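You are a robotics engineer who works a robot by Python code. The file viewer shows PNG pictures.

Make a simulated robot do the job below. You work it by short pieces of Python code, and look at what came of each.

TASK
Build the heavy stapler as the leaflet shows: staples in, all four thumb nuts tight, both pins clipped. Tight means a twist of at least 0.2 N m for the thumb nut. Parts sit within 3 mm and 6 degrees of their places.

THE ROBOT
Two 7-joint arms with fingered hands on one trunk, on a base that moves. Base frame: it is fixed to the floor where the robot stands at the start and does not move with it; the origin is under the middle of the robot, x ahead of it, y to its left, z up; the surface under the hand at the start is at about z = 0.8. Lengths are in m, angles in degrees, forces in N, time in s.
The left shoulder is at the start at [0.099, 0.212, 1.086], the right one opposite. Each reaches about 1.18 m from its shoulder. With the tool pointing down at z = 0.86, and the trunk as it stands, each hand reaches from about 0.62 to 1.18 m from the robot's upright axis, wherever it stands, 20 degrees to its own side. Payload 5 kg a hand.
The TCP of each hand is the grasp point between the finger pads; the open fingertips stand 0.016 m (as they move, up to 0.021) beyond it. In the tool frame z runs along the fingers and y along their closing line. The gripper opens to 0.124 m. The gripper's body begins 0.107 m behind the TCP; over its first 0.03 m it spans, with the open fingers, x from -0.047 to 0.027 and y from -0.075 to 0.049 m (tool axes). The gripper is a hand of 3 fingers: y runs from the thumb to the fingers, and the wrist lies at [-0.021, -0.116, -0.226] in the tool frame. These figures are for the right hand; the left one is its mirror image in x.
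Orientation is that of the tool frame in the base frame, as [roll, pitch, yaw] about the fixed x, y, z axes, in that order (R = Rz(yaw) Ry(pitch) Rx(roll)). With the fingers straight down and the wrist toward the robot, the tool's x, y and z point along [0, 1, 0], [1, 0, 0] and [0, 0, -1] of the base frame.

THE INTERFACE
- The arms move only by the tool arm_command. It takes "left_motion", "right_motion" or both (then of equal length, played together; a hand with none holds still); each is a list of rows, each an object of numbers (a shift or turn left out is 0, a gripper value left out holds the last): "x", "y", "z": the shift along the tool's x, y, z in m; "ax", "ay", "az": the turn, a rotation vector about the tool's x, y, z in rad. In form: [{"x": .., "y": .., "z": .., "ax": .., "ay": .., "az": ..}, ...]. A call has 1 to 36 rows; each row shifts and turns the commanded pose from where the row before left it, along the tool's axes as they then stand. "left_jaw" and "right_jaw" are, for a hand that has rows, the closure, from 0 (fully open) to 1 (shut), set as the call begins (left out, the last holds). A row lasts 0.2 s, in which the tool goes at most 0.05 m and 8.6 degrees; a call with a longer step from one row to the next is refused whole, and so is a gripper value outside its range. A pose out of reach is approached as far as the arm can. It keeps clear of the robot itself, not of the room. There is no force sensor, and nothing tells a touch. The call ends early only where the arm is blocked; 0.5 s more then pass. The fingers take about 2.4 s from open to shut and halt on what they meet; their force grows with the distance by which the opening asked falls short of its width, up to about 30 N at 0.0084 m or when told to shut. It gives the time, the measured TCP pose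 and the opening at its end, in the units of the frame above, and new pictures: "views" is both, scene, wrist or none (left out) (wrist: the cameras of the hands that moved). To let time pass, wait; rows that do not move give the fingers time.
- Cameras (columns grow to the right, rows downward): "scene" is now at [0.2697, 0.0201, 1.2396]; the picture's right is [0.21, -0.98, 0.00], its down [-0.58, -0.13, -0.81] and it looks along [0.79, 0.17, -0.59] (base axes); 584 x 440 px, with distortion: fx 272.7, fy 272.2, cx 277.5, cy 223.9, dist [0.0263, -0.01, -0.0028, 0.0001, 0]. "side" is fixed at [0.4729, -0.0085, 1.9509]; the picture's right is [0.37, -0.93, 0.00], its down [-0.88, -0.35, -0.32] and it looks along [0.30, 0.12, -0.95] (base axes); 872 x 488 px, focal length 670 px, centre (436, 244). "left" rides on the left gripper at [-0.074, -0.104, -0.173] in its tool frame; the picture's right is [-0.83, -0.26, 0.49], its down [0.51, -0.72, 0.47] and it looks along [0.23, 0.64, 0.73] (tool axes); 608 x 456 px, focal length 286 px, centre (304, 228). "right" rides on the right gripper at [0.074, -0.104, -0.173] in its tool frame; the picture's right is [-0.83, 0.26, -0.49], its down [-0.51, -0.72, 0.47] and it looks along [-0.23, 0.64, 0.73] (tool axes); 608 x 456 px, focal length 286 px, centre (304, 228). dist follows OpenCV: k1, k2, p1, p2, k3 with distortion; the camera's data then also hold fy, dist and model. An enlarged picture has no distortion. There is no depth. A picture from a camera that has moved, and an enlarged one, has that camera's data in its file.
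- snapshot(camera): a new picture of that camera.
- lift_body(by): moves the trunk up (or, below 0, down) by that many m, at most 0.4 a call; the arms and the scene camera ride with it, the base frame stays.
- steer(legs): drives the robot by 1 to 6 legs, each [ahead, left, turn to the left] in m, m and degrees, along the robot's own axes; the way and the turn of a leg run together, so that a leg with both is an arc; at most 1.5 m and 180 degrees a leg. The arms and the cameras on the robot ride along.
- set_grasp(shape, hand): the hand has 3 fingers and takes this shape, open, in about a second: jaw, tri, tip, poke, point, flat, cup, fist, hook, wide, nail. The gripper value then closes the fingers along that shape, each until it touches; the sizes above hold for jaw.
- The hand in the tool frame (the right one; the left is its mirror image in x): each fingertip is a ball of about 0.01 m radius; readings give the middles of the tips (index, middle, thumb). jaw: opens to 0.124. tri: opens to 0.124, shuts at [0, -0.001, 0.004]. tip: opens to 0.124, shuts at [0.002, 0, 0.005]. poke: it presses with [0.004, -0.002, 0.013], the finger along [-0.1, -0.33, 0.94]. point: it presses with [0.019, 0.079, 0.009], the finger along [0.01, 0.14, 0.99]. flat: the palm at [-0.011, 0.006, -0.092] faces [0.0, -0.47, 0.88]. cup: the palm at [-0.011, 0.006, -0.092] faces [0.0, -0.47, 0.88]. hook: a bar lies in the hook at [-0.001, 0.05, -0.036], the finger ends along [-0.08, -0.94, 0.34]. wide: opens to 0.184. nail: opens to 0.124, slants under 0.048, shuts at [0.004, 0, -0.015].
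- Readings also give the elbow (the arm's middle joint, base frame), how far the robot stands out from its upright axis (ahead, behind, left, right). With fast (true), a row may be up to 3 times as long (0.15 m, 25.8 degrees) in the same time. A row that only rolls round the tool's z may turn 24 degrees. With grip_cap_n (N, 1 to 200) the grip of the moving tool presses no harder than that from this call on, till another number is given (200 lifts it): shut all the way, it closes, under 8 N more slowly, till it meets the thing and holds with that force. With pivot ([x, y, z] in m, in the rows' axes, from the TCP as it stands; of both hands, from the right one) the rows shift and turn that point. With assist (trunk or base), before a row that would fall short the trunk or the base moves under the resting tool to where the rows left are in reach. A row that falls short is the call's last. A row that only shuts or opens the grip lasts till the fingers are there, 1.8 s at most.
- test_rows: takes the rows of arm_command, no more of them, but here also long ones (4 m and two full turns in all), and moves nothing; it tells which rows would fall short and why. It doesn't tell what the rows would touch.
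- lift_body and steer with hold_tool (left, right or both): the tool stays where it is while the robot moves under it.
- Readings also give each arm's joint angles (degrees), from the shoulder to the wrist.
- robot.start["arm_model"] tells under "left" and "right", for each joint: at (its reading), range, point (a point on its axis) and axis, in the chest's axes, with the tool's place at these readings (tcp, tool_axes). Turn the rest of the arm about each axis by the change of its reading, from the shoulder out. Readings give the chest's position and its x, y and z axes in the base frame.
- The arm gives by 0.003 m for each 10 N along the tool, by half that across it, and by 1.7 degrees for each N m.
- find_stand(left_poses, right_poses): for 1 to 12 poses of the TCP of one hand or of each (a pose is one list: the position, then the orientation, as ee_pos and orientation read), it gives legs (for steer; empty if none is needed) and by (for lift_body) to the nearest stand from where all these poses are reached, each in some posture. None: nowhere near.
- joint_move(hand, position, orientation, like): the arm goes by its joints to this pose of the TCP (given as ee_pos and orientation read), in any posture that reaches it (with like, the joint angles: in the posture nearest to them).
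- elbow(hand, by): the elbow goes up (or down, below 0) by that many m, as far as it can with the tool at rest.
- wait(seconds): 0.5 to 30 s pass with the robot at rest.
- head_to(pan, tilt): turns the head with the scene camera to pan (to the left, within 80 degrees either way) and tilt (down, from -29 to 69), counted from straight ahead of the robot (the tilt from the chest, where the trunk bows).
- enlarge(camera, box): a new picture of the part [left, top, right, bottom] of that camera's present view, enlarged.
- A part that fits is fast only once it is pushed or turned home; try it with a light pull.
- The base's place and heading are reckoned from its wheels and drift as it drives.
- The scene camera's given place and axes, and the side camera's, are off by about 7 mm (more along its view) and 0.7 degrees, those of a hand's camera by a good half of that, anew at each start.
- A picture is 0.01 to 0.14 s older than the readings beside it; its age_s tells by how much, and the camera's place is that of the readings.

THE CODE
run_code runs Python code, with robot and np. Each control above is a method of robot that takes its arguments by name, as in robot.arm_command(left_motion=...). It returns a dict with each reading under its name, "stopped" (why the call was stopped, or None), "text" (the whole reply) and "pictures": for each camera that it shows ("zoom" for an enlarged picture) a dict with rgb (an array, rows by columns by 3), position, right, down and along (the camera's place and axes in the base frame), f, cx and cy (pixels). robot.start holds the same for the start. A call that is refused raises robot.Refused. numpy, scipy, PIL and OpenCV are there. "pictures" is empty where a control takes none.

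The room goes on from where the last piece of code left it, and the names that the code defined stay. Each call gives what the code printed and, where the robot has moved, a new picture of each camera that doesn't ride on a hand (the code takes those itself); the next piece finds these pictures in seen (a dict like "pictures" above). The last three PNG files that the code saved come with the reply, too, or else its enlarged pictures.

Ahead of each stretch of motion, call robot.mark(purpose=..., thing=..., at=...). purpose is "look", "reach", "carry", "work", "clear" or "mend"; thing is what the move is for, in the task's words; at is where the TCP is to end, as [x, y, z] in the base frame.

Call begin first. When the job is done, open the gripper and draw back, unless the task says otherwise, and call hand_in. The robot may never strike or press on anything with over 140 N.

Request:
begin()

```text
The code runs in /workdir/runs/start0.
t: 0.0
left_ee_pos: [0.6753, 0.276, 1.0848]
left_orientation: [179.9, 0.0, 90.0]
left_gripper_width: 0.1235
left_shape: jaw
left_fingertips: [[-0.0094, 0.0712, 0.004], [0.0159, 0.0704, 0.0054], [0.0001, -0.0722, 0.002]]
left_joint angles: [102.4, 48.5, -26.1, 120.6, 62.4, -115.2, 44.3]
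left_elbow: [0.4141, 0.5605, 0.9834]
right_ee_pos: [0.6357, -0.2755, 1.0682]
right_orientation: [-179.9, 0.0, 90.0]
right_gripper_width: 0.1237
right_shape: jaw
right_fingertips: [[0.0086, 0.0717, 0.0037], [-0.016, 0.0716, 0.0051], [-0.0005, -0.0718, 0.0017]]
right_joint angles: [99.5, 51.6, -24.3, 126.7, 65.4, -115.2, 48.2]
right_elbow: [0.389, -0.5798, 0.9776]
trunk travel left (down, up): [-0.275, 0.288]
robot x, y, heading: [0.0006, -0.0002, 0.1]
stands out: [0.771, 0.297, 0.657, 0.674]
chest position: [0.0832, -0.0, 1.0974]
chest axes: [[0.8074, 0.0, -0.59], [0.0, 1.0, 0.0], [0.59, 0.0, 0.8074]]
head pan, tilt: [12.3, 36.1]
at 0 s; pictures: scene, side
```

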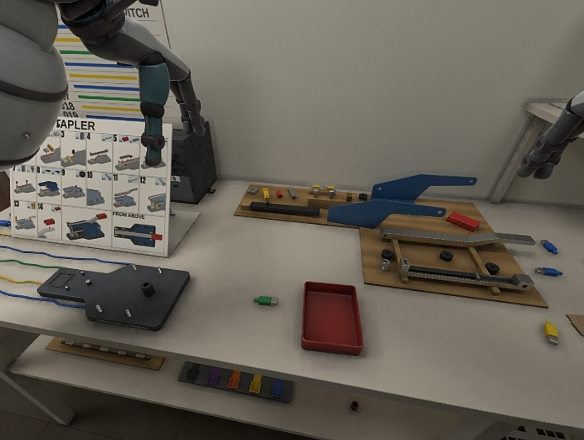

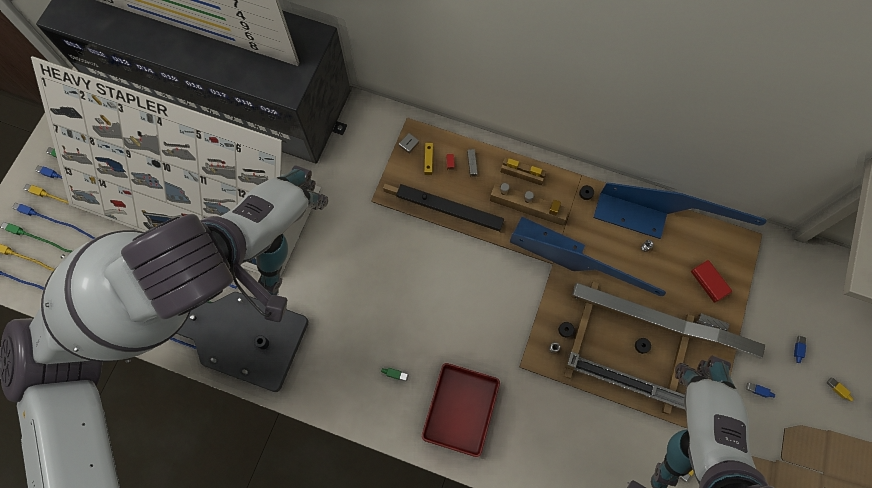

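```python
from PIL import Image
import os
print(robot.start.keys())
def sv(p,name,scale=1):
    im=Image.fromarray(p['rgb'].astype(np.uint8))
    if scale!=1: im=im.resize((int(im.width*scale),int(im.height*scale)),Image.LANCZOS)
    im.save(name)
r=robot.enlarge(camera='scene',box=[0,110,180,260])
print(r['text'])
sv(r['pictures']['zoom'],'a.png')
print({k:v for k,v in r['pictures']['zoom'].items() if k!='rgb'}, r['pictures']['zoom']['rgb'].shape)
r=robot.enlarge(camera='side',box=[20,50,300,240])
sv(r['pictures']['zoom'],'b.png')
r=robot.snapshot(camera='left')
sv(r['pictures']['left'],'c.png')
print(robot.start['arm_model'])
```

```text
dict_keys(['stopped', 'text', 't', 'left_ee_pos', 'left_orientation', 'left_gripper_width', 'left_shape', 'left_fingertips', 'left_joint angles', 'left_elbow', 'right_ee_pos', 'right_orientation', 'right_gripper_width', 'right_shape', 'right_fingertips', 'right_joint angles', 'right_elbow', 'trunk travel left (down, up)', 'robot x, y, heading', 'stands out', 'chest position', 'chest axes', 'head pan, tilt', 'pictures', 'arm_model'])
2.97 times; it has an f, cx and cy of its own
{'position': array([0.2697, 0.0201, 1.2396]), 'right': array([ 0.2136, -0.9769,  0.    ]), 'down': array([-0.5759, -0.1259, -0.8078]), 'along': array([ 0.7891,  0.1725, -0.5895]), 'f': 809.3, 'cx': 840.8, 'cy': 334.8, 'age_s': 0.02} (443, 584, 3)
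{'left': {'at': [102.39, 48.53, -26.06, 120.62, 62.37, -115.17, 44.32], 'range': [[-66.0, 170.0], [-23.0, 147.0], [-147.0, 147.0], [2.0, 144.0], [-164.0, 164.0], [-115.0, 115.0], [-172.0, 172.0]], 'point': [[0.02, 0.1279, 0.0], [0.02, 0.2117, 0.0], [0.1128, 0.3193, 0.0204], [0.3341, 0.5597, 0.102], [0.3255, 0.4883, 0.2288], [0.2598, 0.2985, 0.4521], [0.3125, 0.2985, 0.4361]], 'axis': [[0.0, -1.0, 0.0], [-0.2146, 0.0, 0.9767], [-0.6468, -0.7493, -0.1422], [0.7517, -0.5949, -0.2846], [0.2187, 0.632, -0.7435], [-0.2027, -0.7159, -0.6682], [-0.9569, -0.0001, 0.2904]], 'slides': [False, False, False, False, False, False, False], 'tcp': [0.4863, 0.2771, 0.3382], 'tool_axes': [[-0.0003, 1.0, -0.0005], [0.8078, 0.0006, 0.5894], [0.5894, -0.0002, -0.8078]]}, 'right': {'at': [99.48, 51.62, -24.33, 126.74, 65.38, -115.17, 48.15], 'range': [[-66.0, 170.0], [-23.0, 147.0], [-147.0, 147.0], [2.0, 144.0], [-164.0, 164.0], [-115.0, 115.0], [-172.0, 172.0]], 'point': [[0.02, -0.128, 0.0], [0.02, -0.2117, 0.0], [0.1079, -0.3242, 0.0147], [0.319, -0.5776, 0.0831], [0.3076, -0.4994, 0.2057], [0.2381, -0.297, 0.4164], [0.2907, -0.297, 0.4004]], 'axis': [[0.0, -1.0, 0.0], [0.1648, 0.0, -0.9863], [0.6124, -0.7839, 0.1023], [-0.7724, -0.5658, 0.2887], [-0.2314, 0.6739, 0.7017], [0.216, -0.6676, 0.7125], [0.9569, -0.0002, -0.2903]], 'slides': [False, False, False, False, False, False, False], 'tcp': [0.4646, -0.2757, 0.3025], 'tool_axes': [[0.0004, 1.0, 0.0006], [0.8078, -0.0006, 0.5895], [0.5895, 0.0002, -0.8078]]}}
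at 0 s; pictures: a.png, b.png, c.png
```

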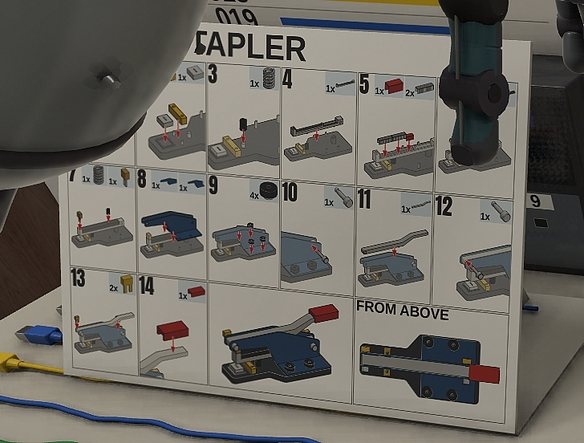

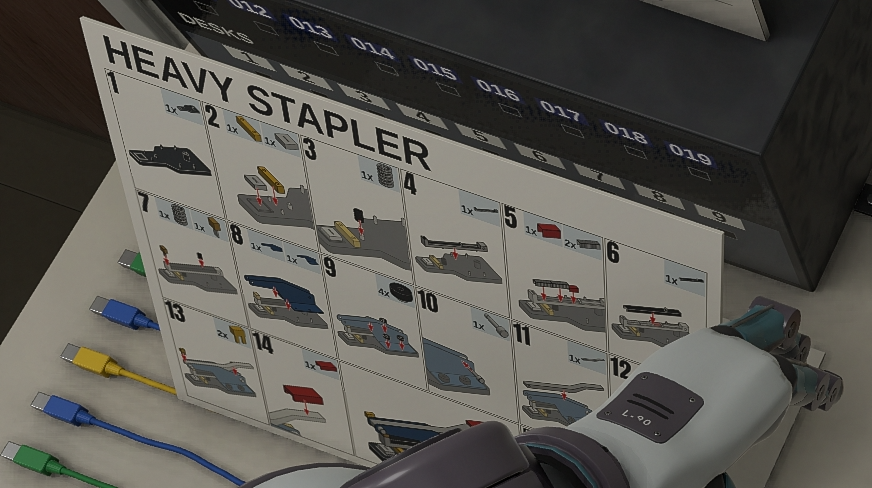

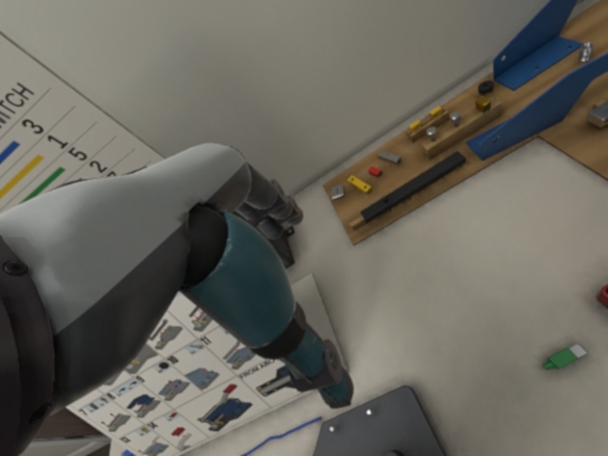

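```python
def Z(cam,box,name=None,scale=1):
    r=robot.enlarge(camera=cam,box=list(box))
    p=r['pictures']['zoom']
    if name: sv(p,name,scale)
    return p
Z('side',[35,70,165,143],'a.png',1.3)
Z('side',[145,105,285,185],'b.png',1.3)
Z('side',[45,115,185,195],'c.png',1.3)
```

```text
at 0 s; pictures: a.png, b.png, c.png
```

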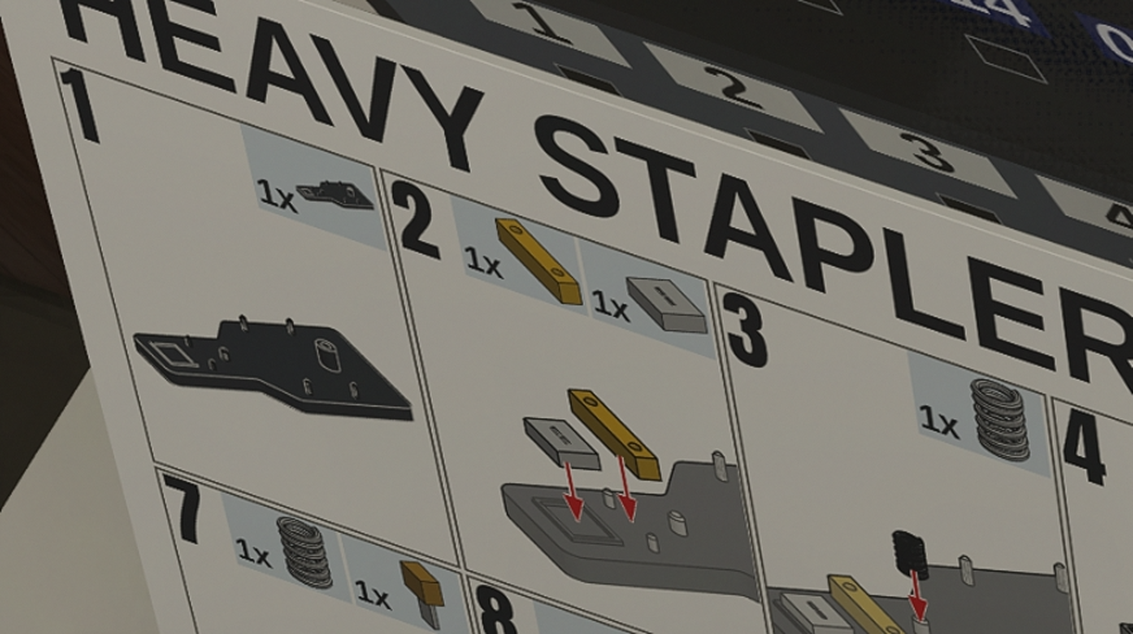

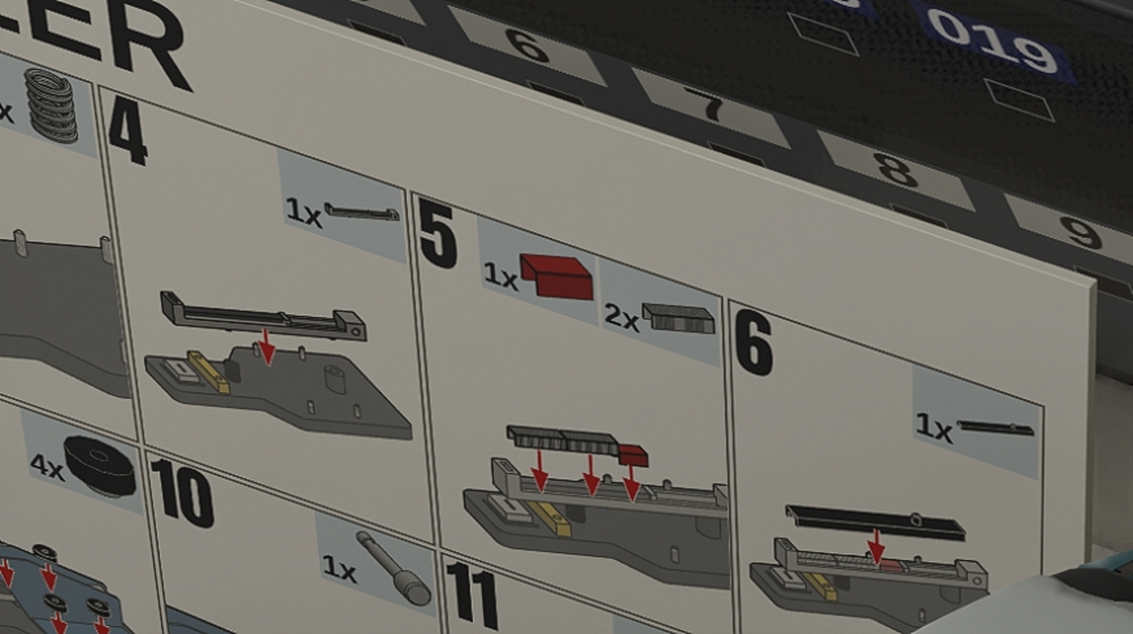

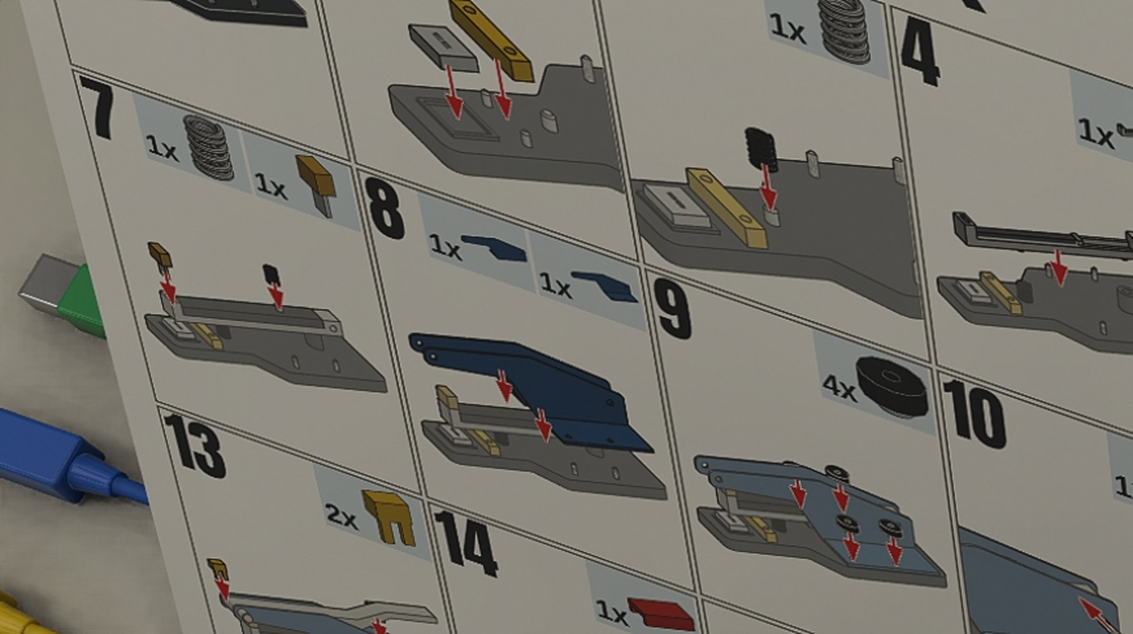

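```python
Z('scene',[10,125,100,193],'a.png',2)
Z('scene',[80,125,170,193],'b.png',2)
Z('scene',[10,170,100,238],'c.png',2)
```

```text
at 0 s; pictures: a.png, b.png, c.png
```

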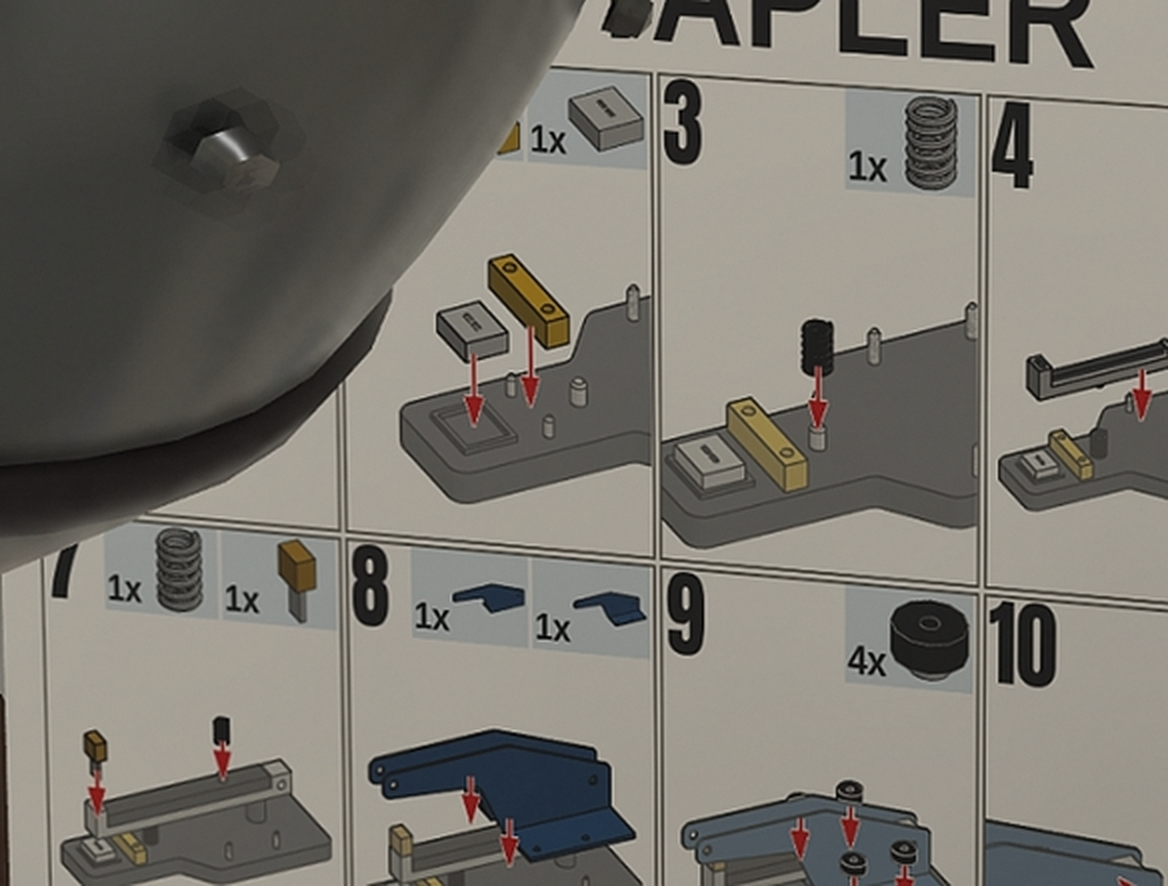

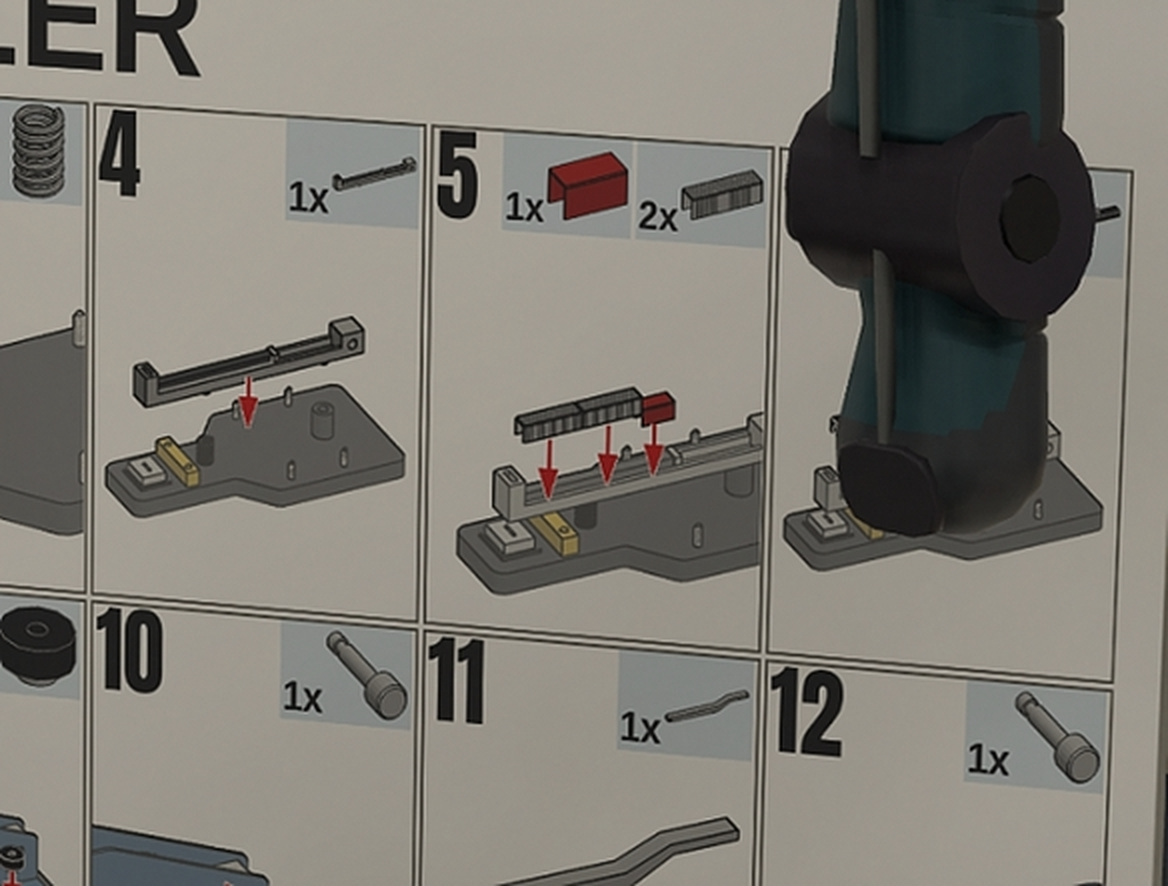

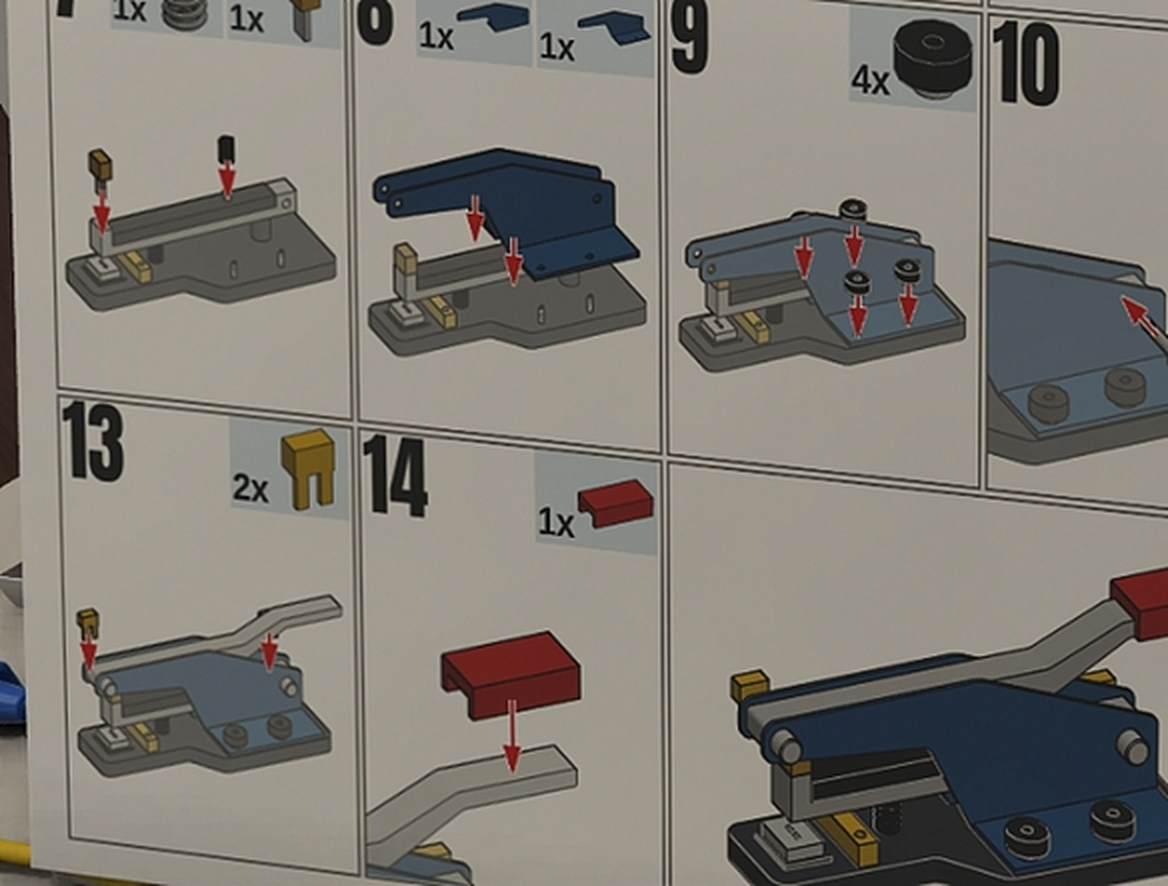

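```python
Z('scene',[80,160,170,228],'a.png',2)
Z('scene',[55,205,125,252],'b.png',2)
Z('scene',[105,205,175,252],'c.png',2)
```

```text
at 0 s; pictures: a.png, b.png, c.png
```

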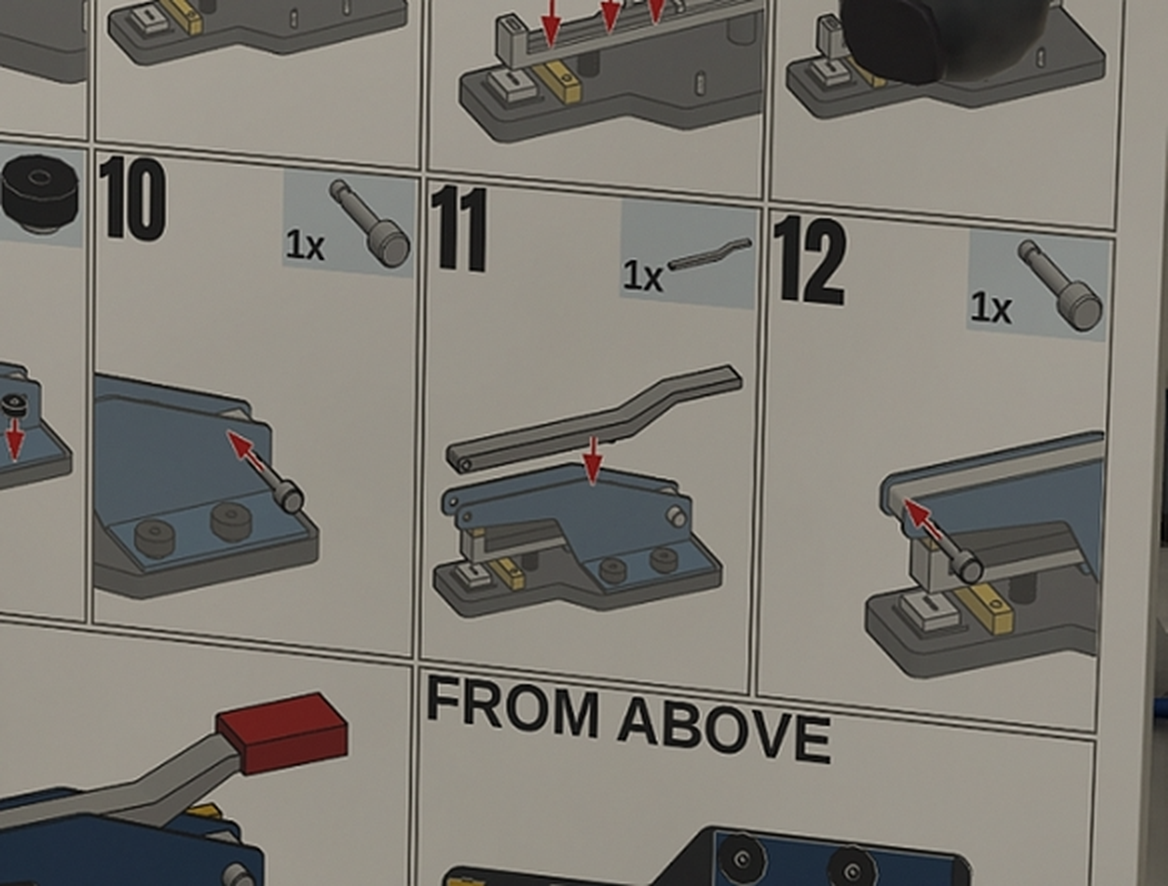

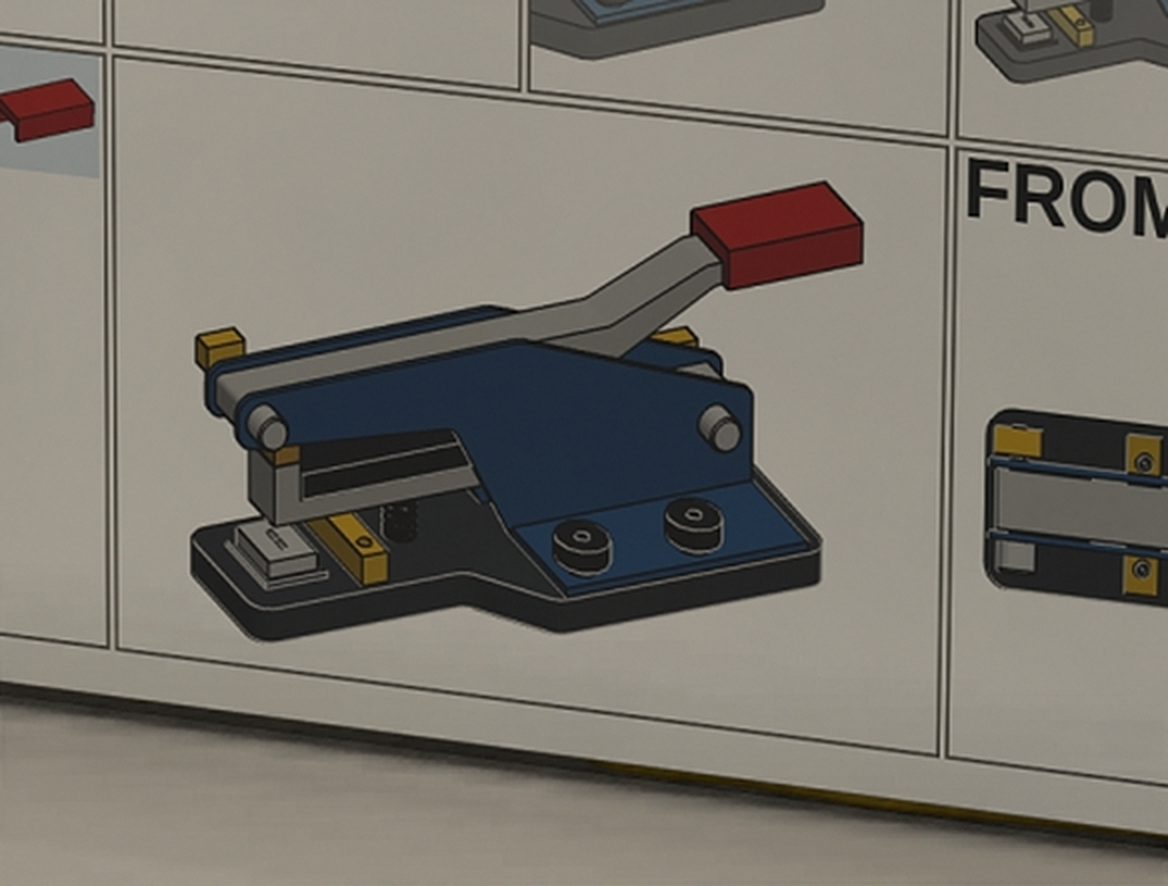

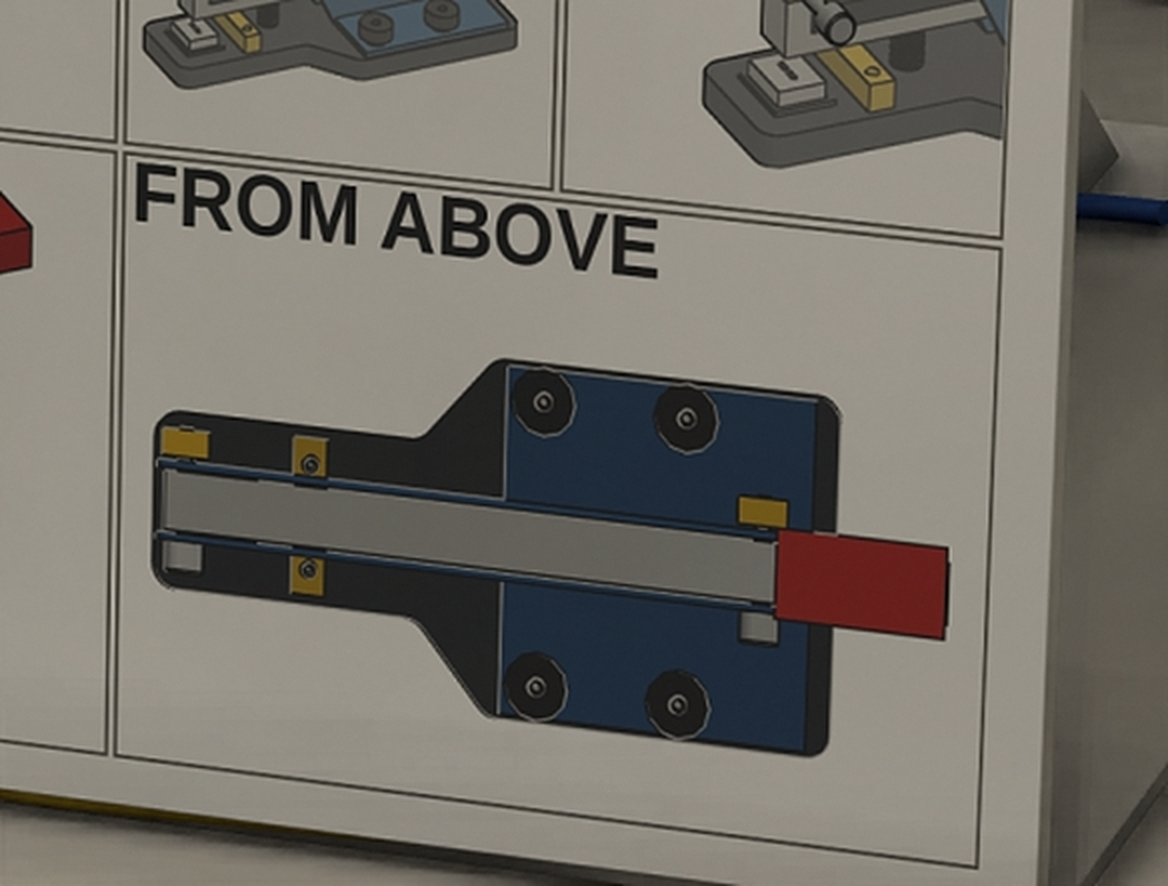

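```python
Z('side',[370,115,515,235],'a.png',1.5)
Z('side',[475,140,620,240],'b.png',1.5)
Z('side',[570,165,780,310],'c.png',1.5)
```

```text
at 0 s; pictures: a.png, b.png, c.png
```

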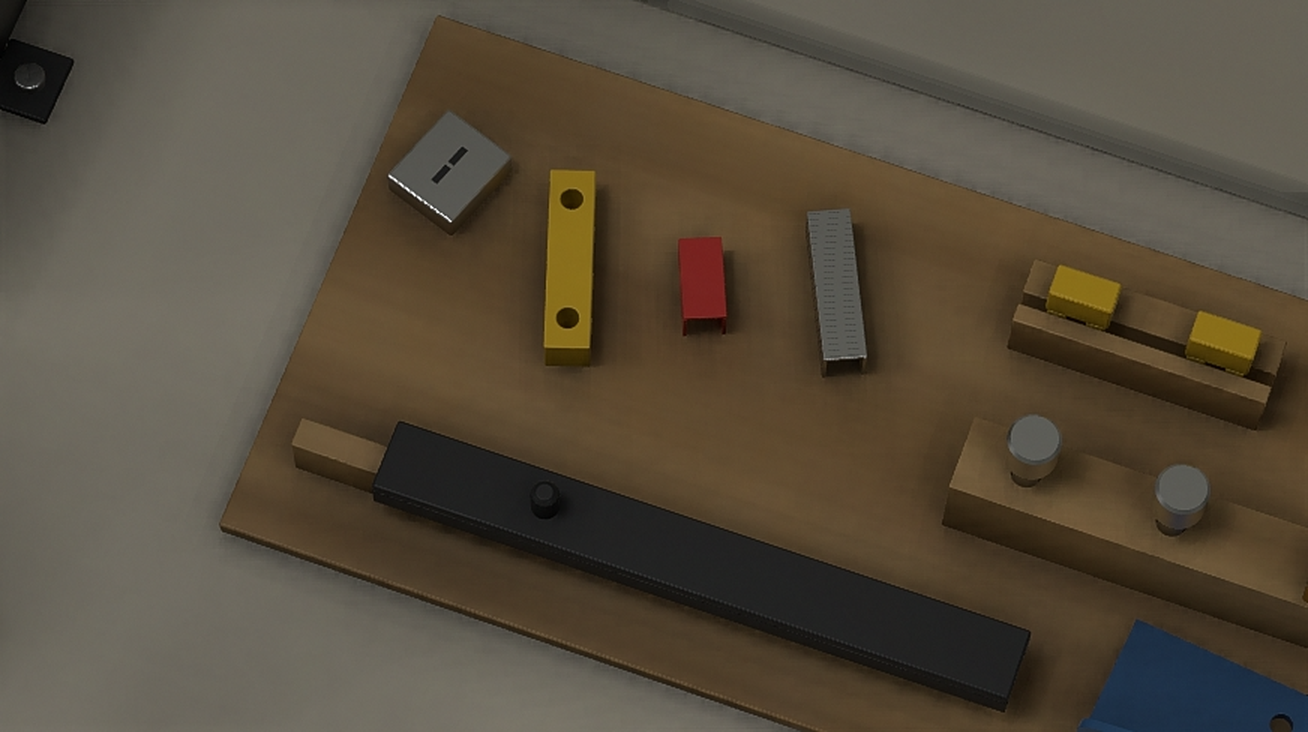

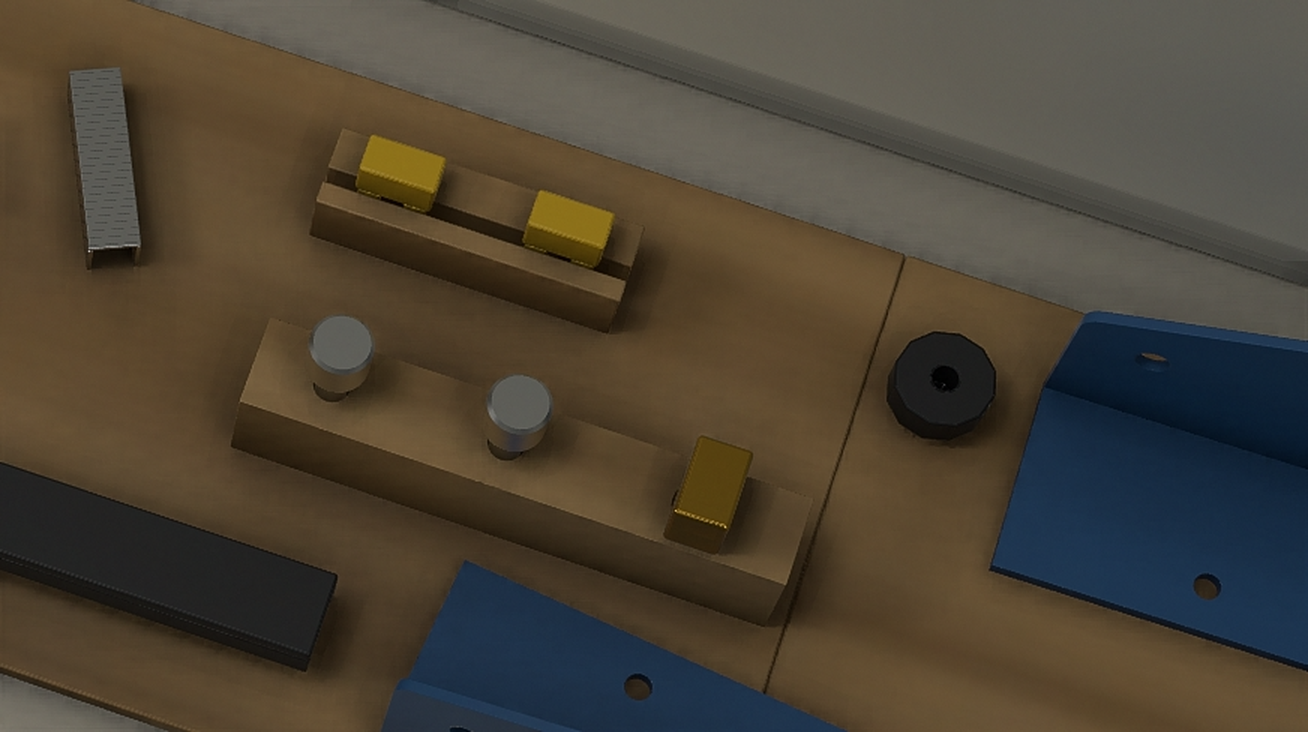

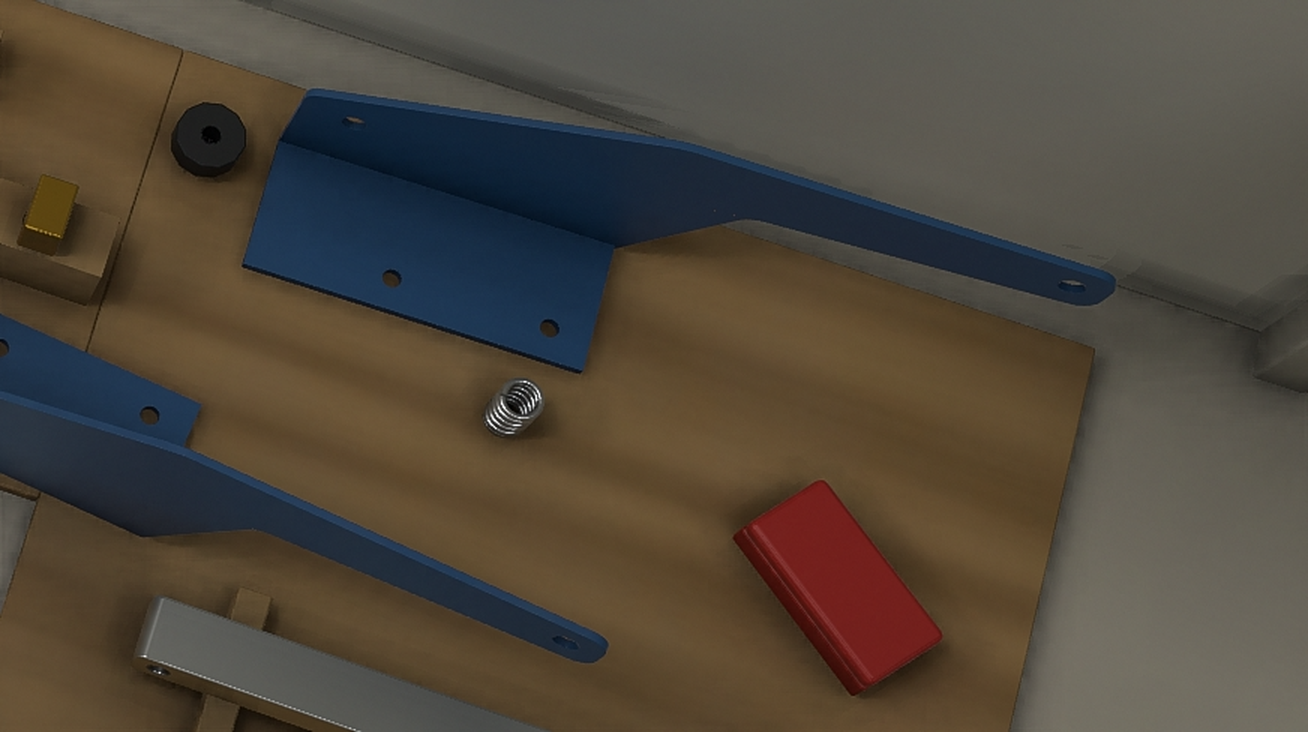

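```python
Z('side',[520,270,680,410],'a.png',1.5)
Z('side',[630,280,790,420],'b.png',1.5)
Z('side',[150,270,330,400],'c.png',1.5)
```

```text
at 0 s; pictures: a.png, b.png, c.png
```

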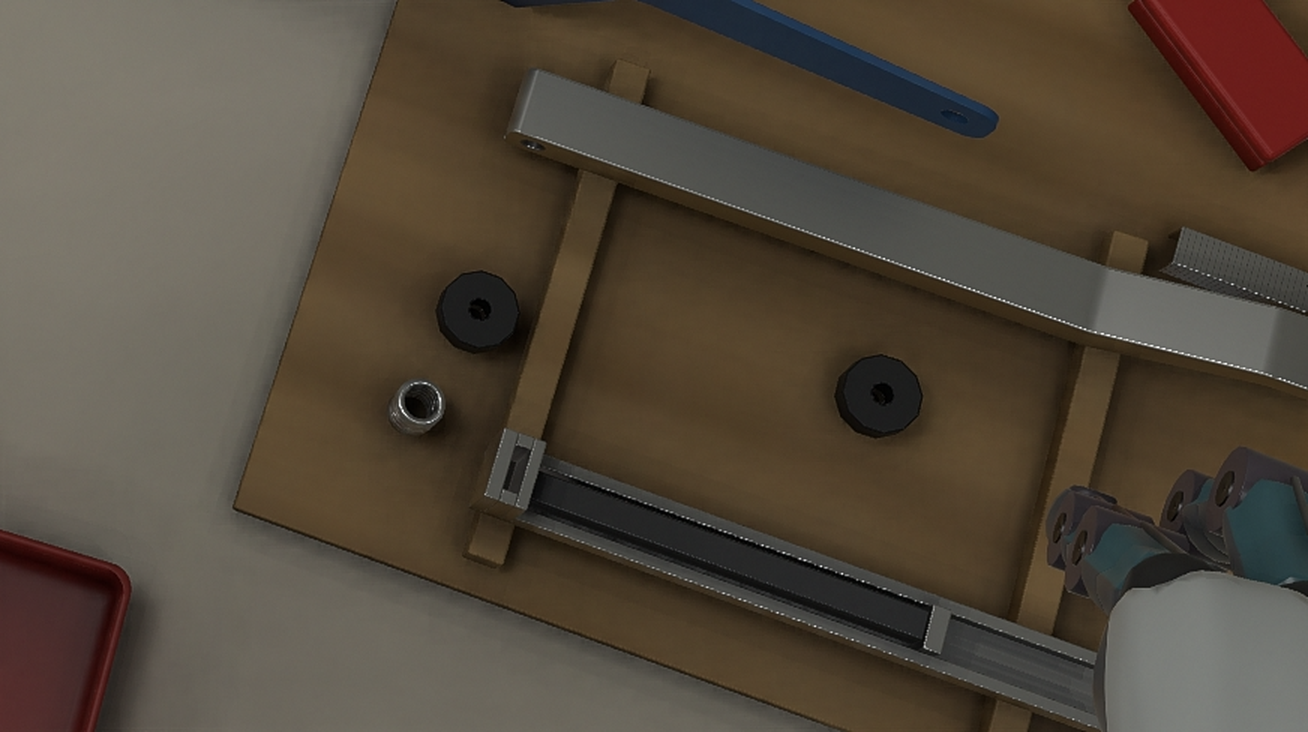

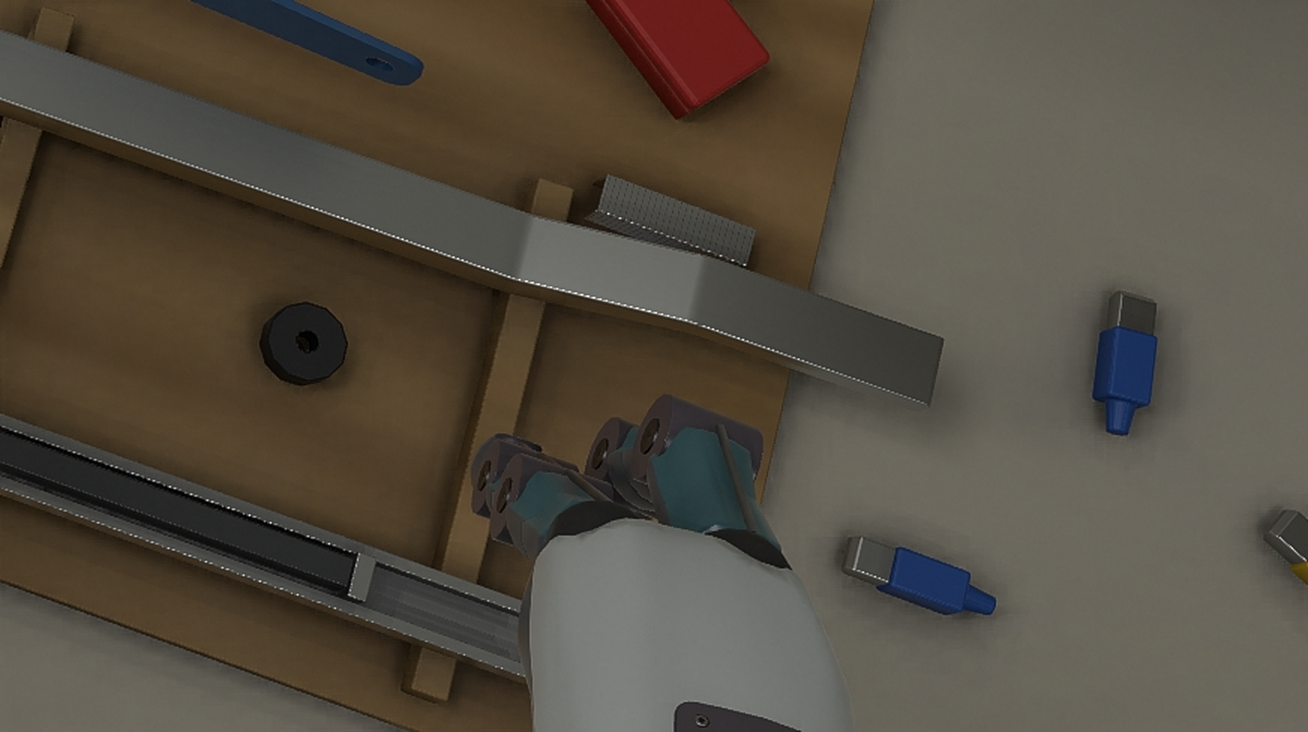

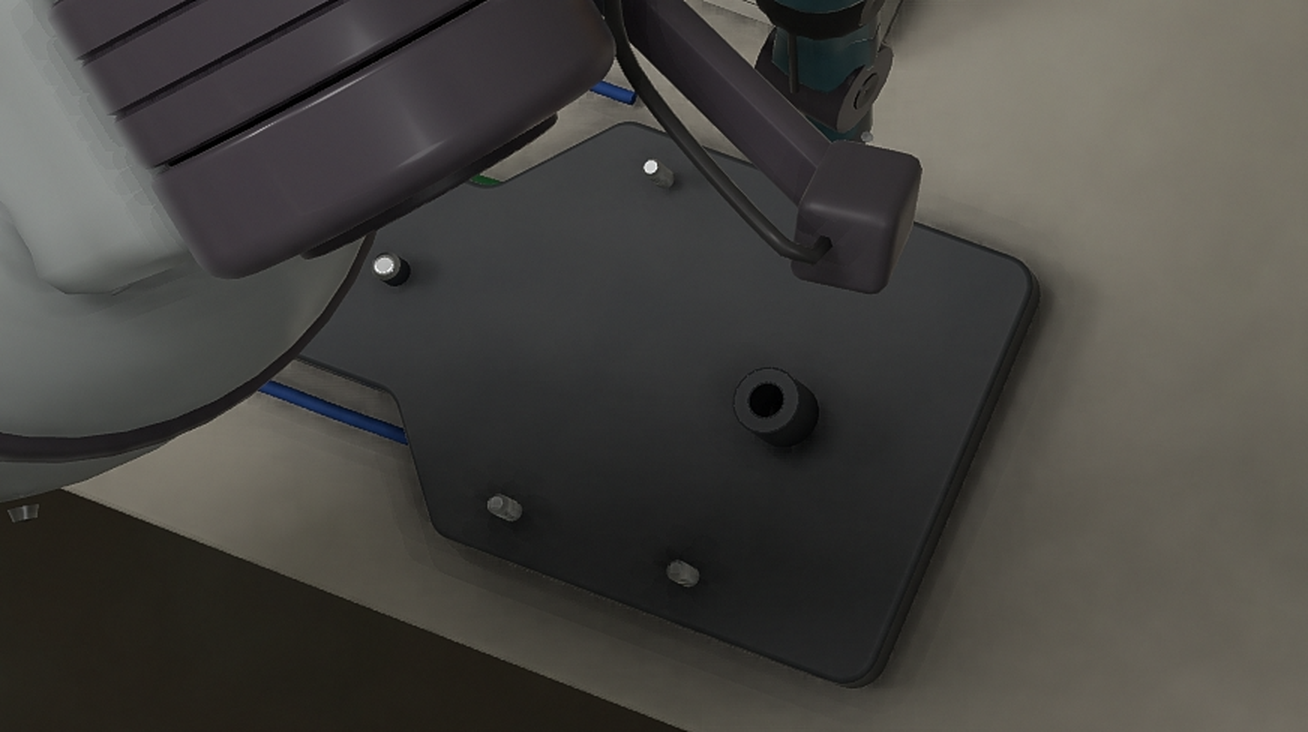

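```python
Z('scene',[30,245,200,345],'a.png',2)
Z('scene',[235,165,385,240],'b.png',2)
Z('scene',[355,210,555,315],'c.png',2)
```

```text
at 0 s; pictures: a.png, b.png, c.png
```

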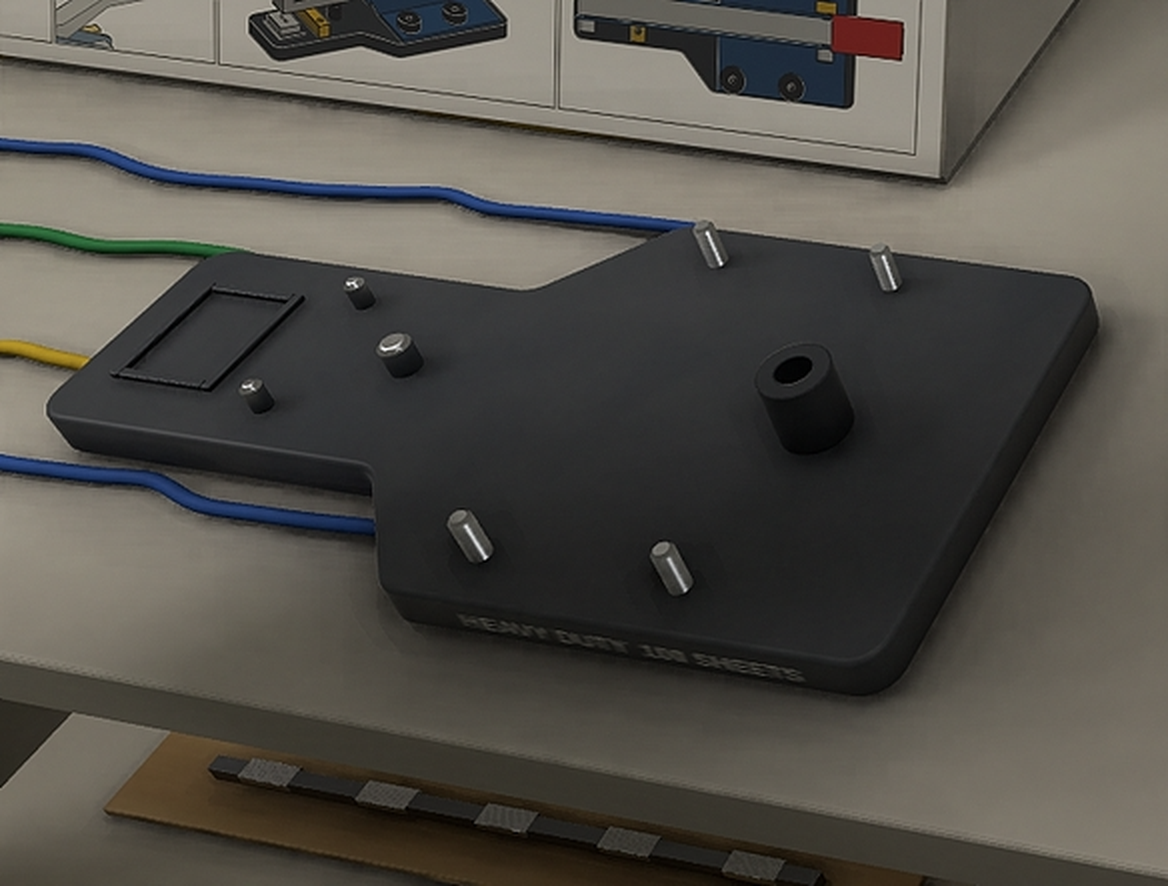

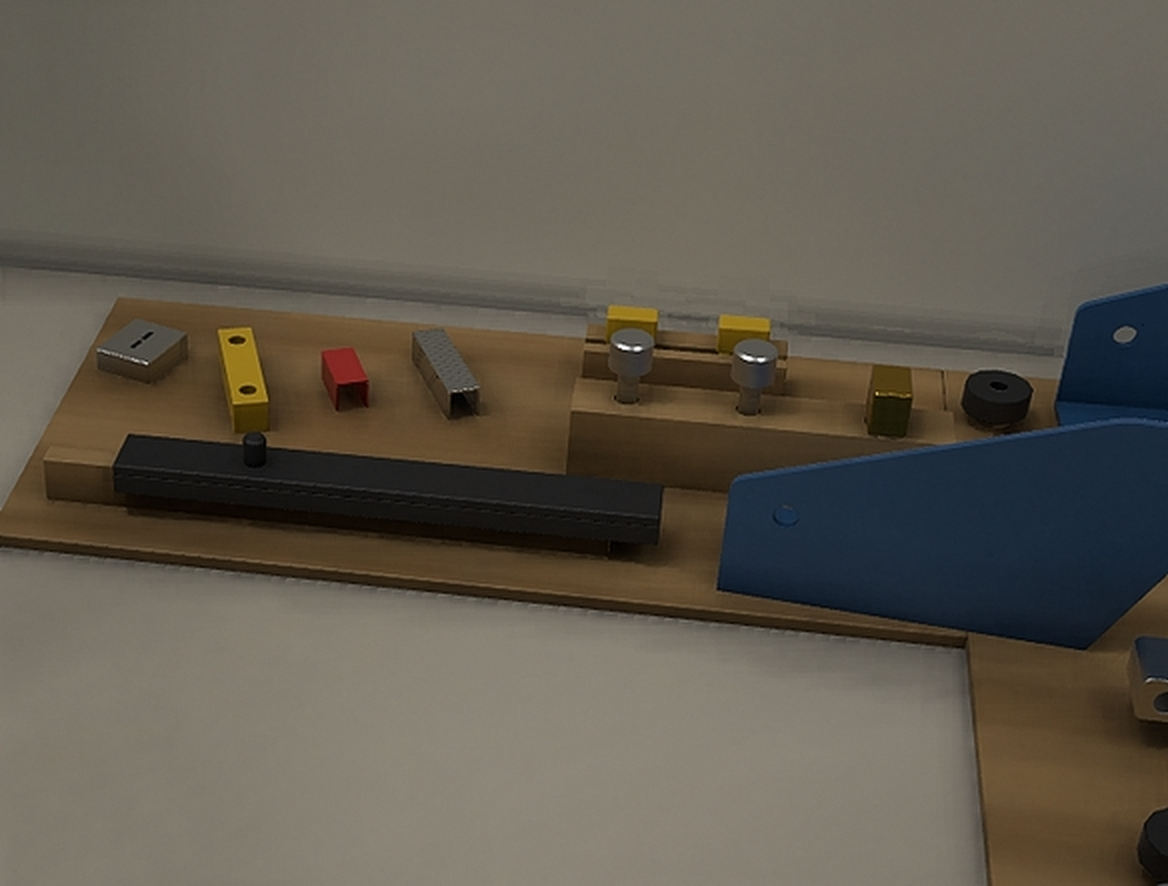

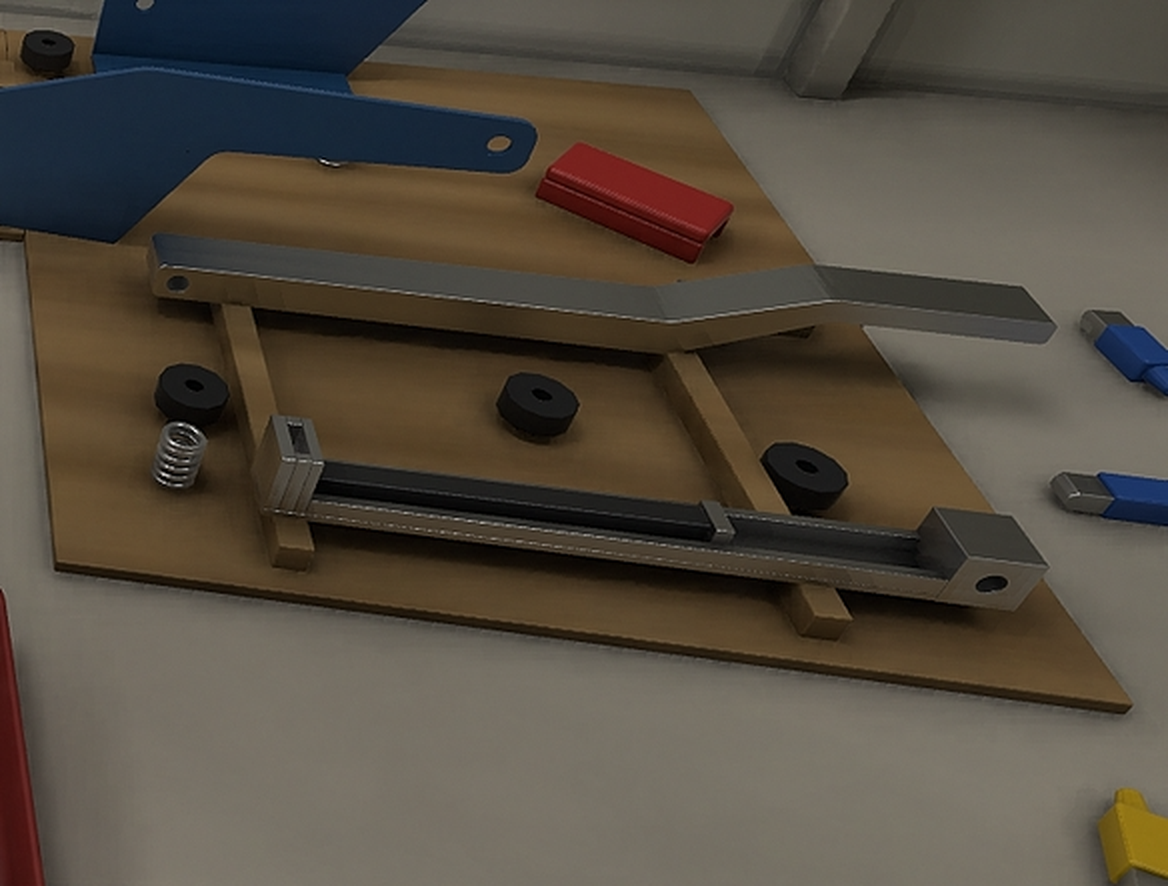

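```python
r=robot.snapshot(camera='right')
sv(r['pictures']['right'],'a.png',2)
Z('scene',[320,160,490,250],'b.png',2)
Z('side',[495,200,680,310],'c.png',1.5)
```

```text
at 0 s; pictures: a.png, b.png, c.png
```

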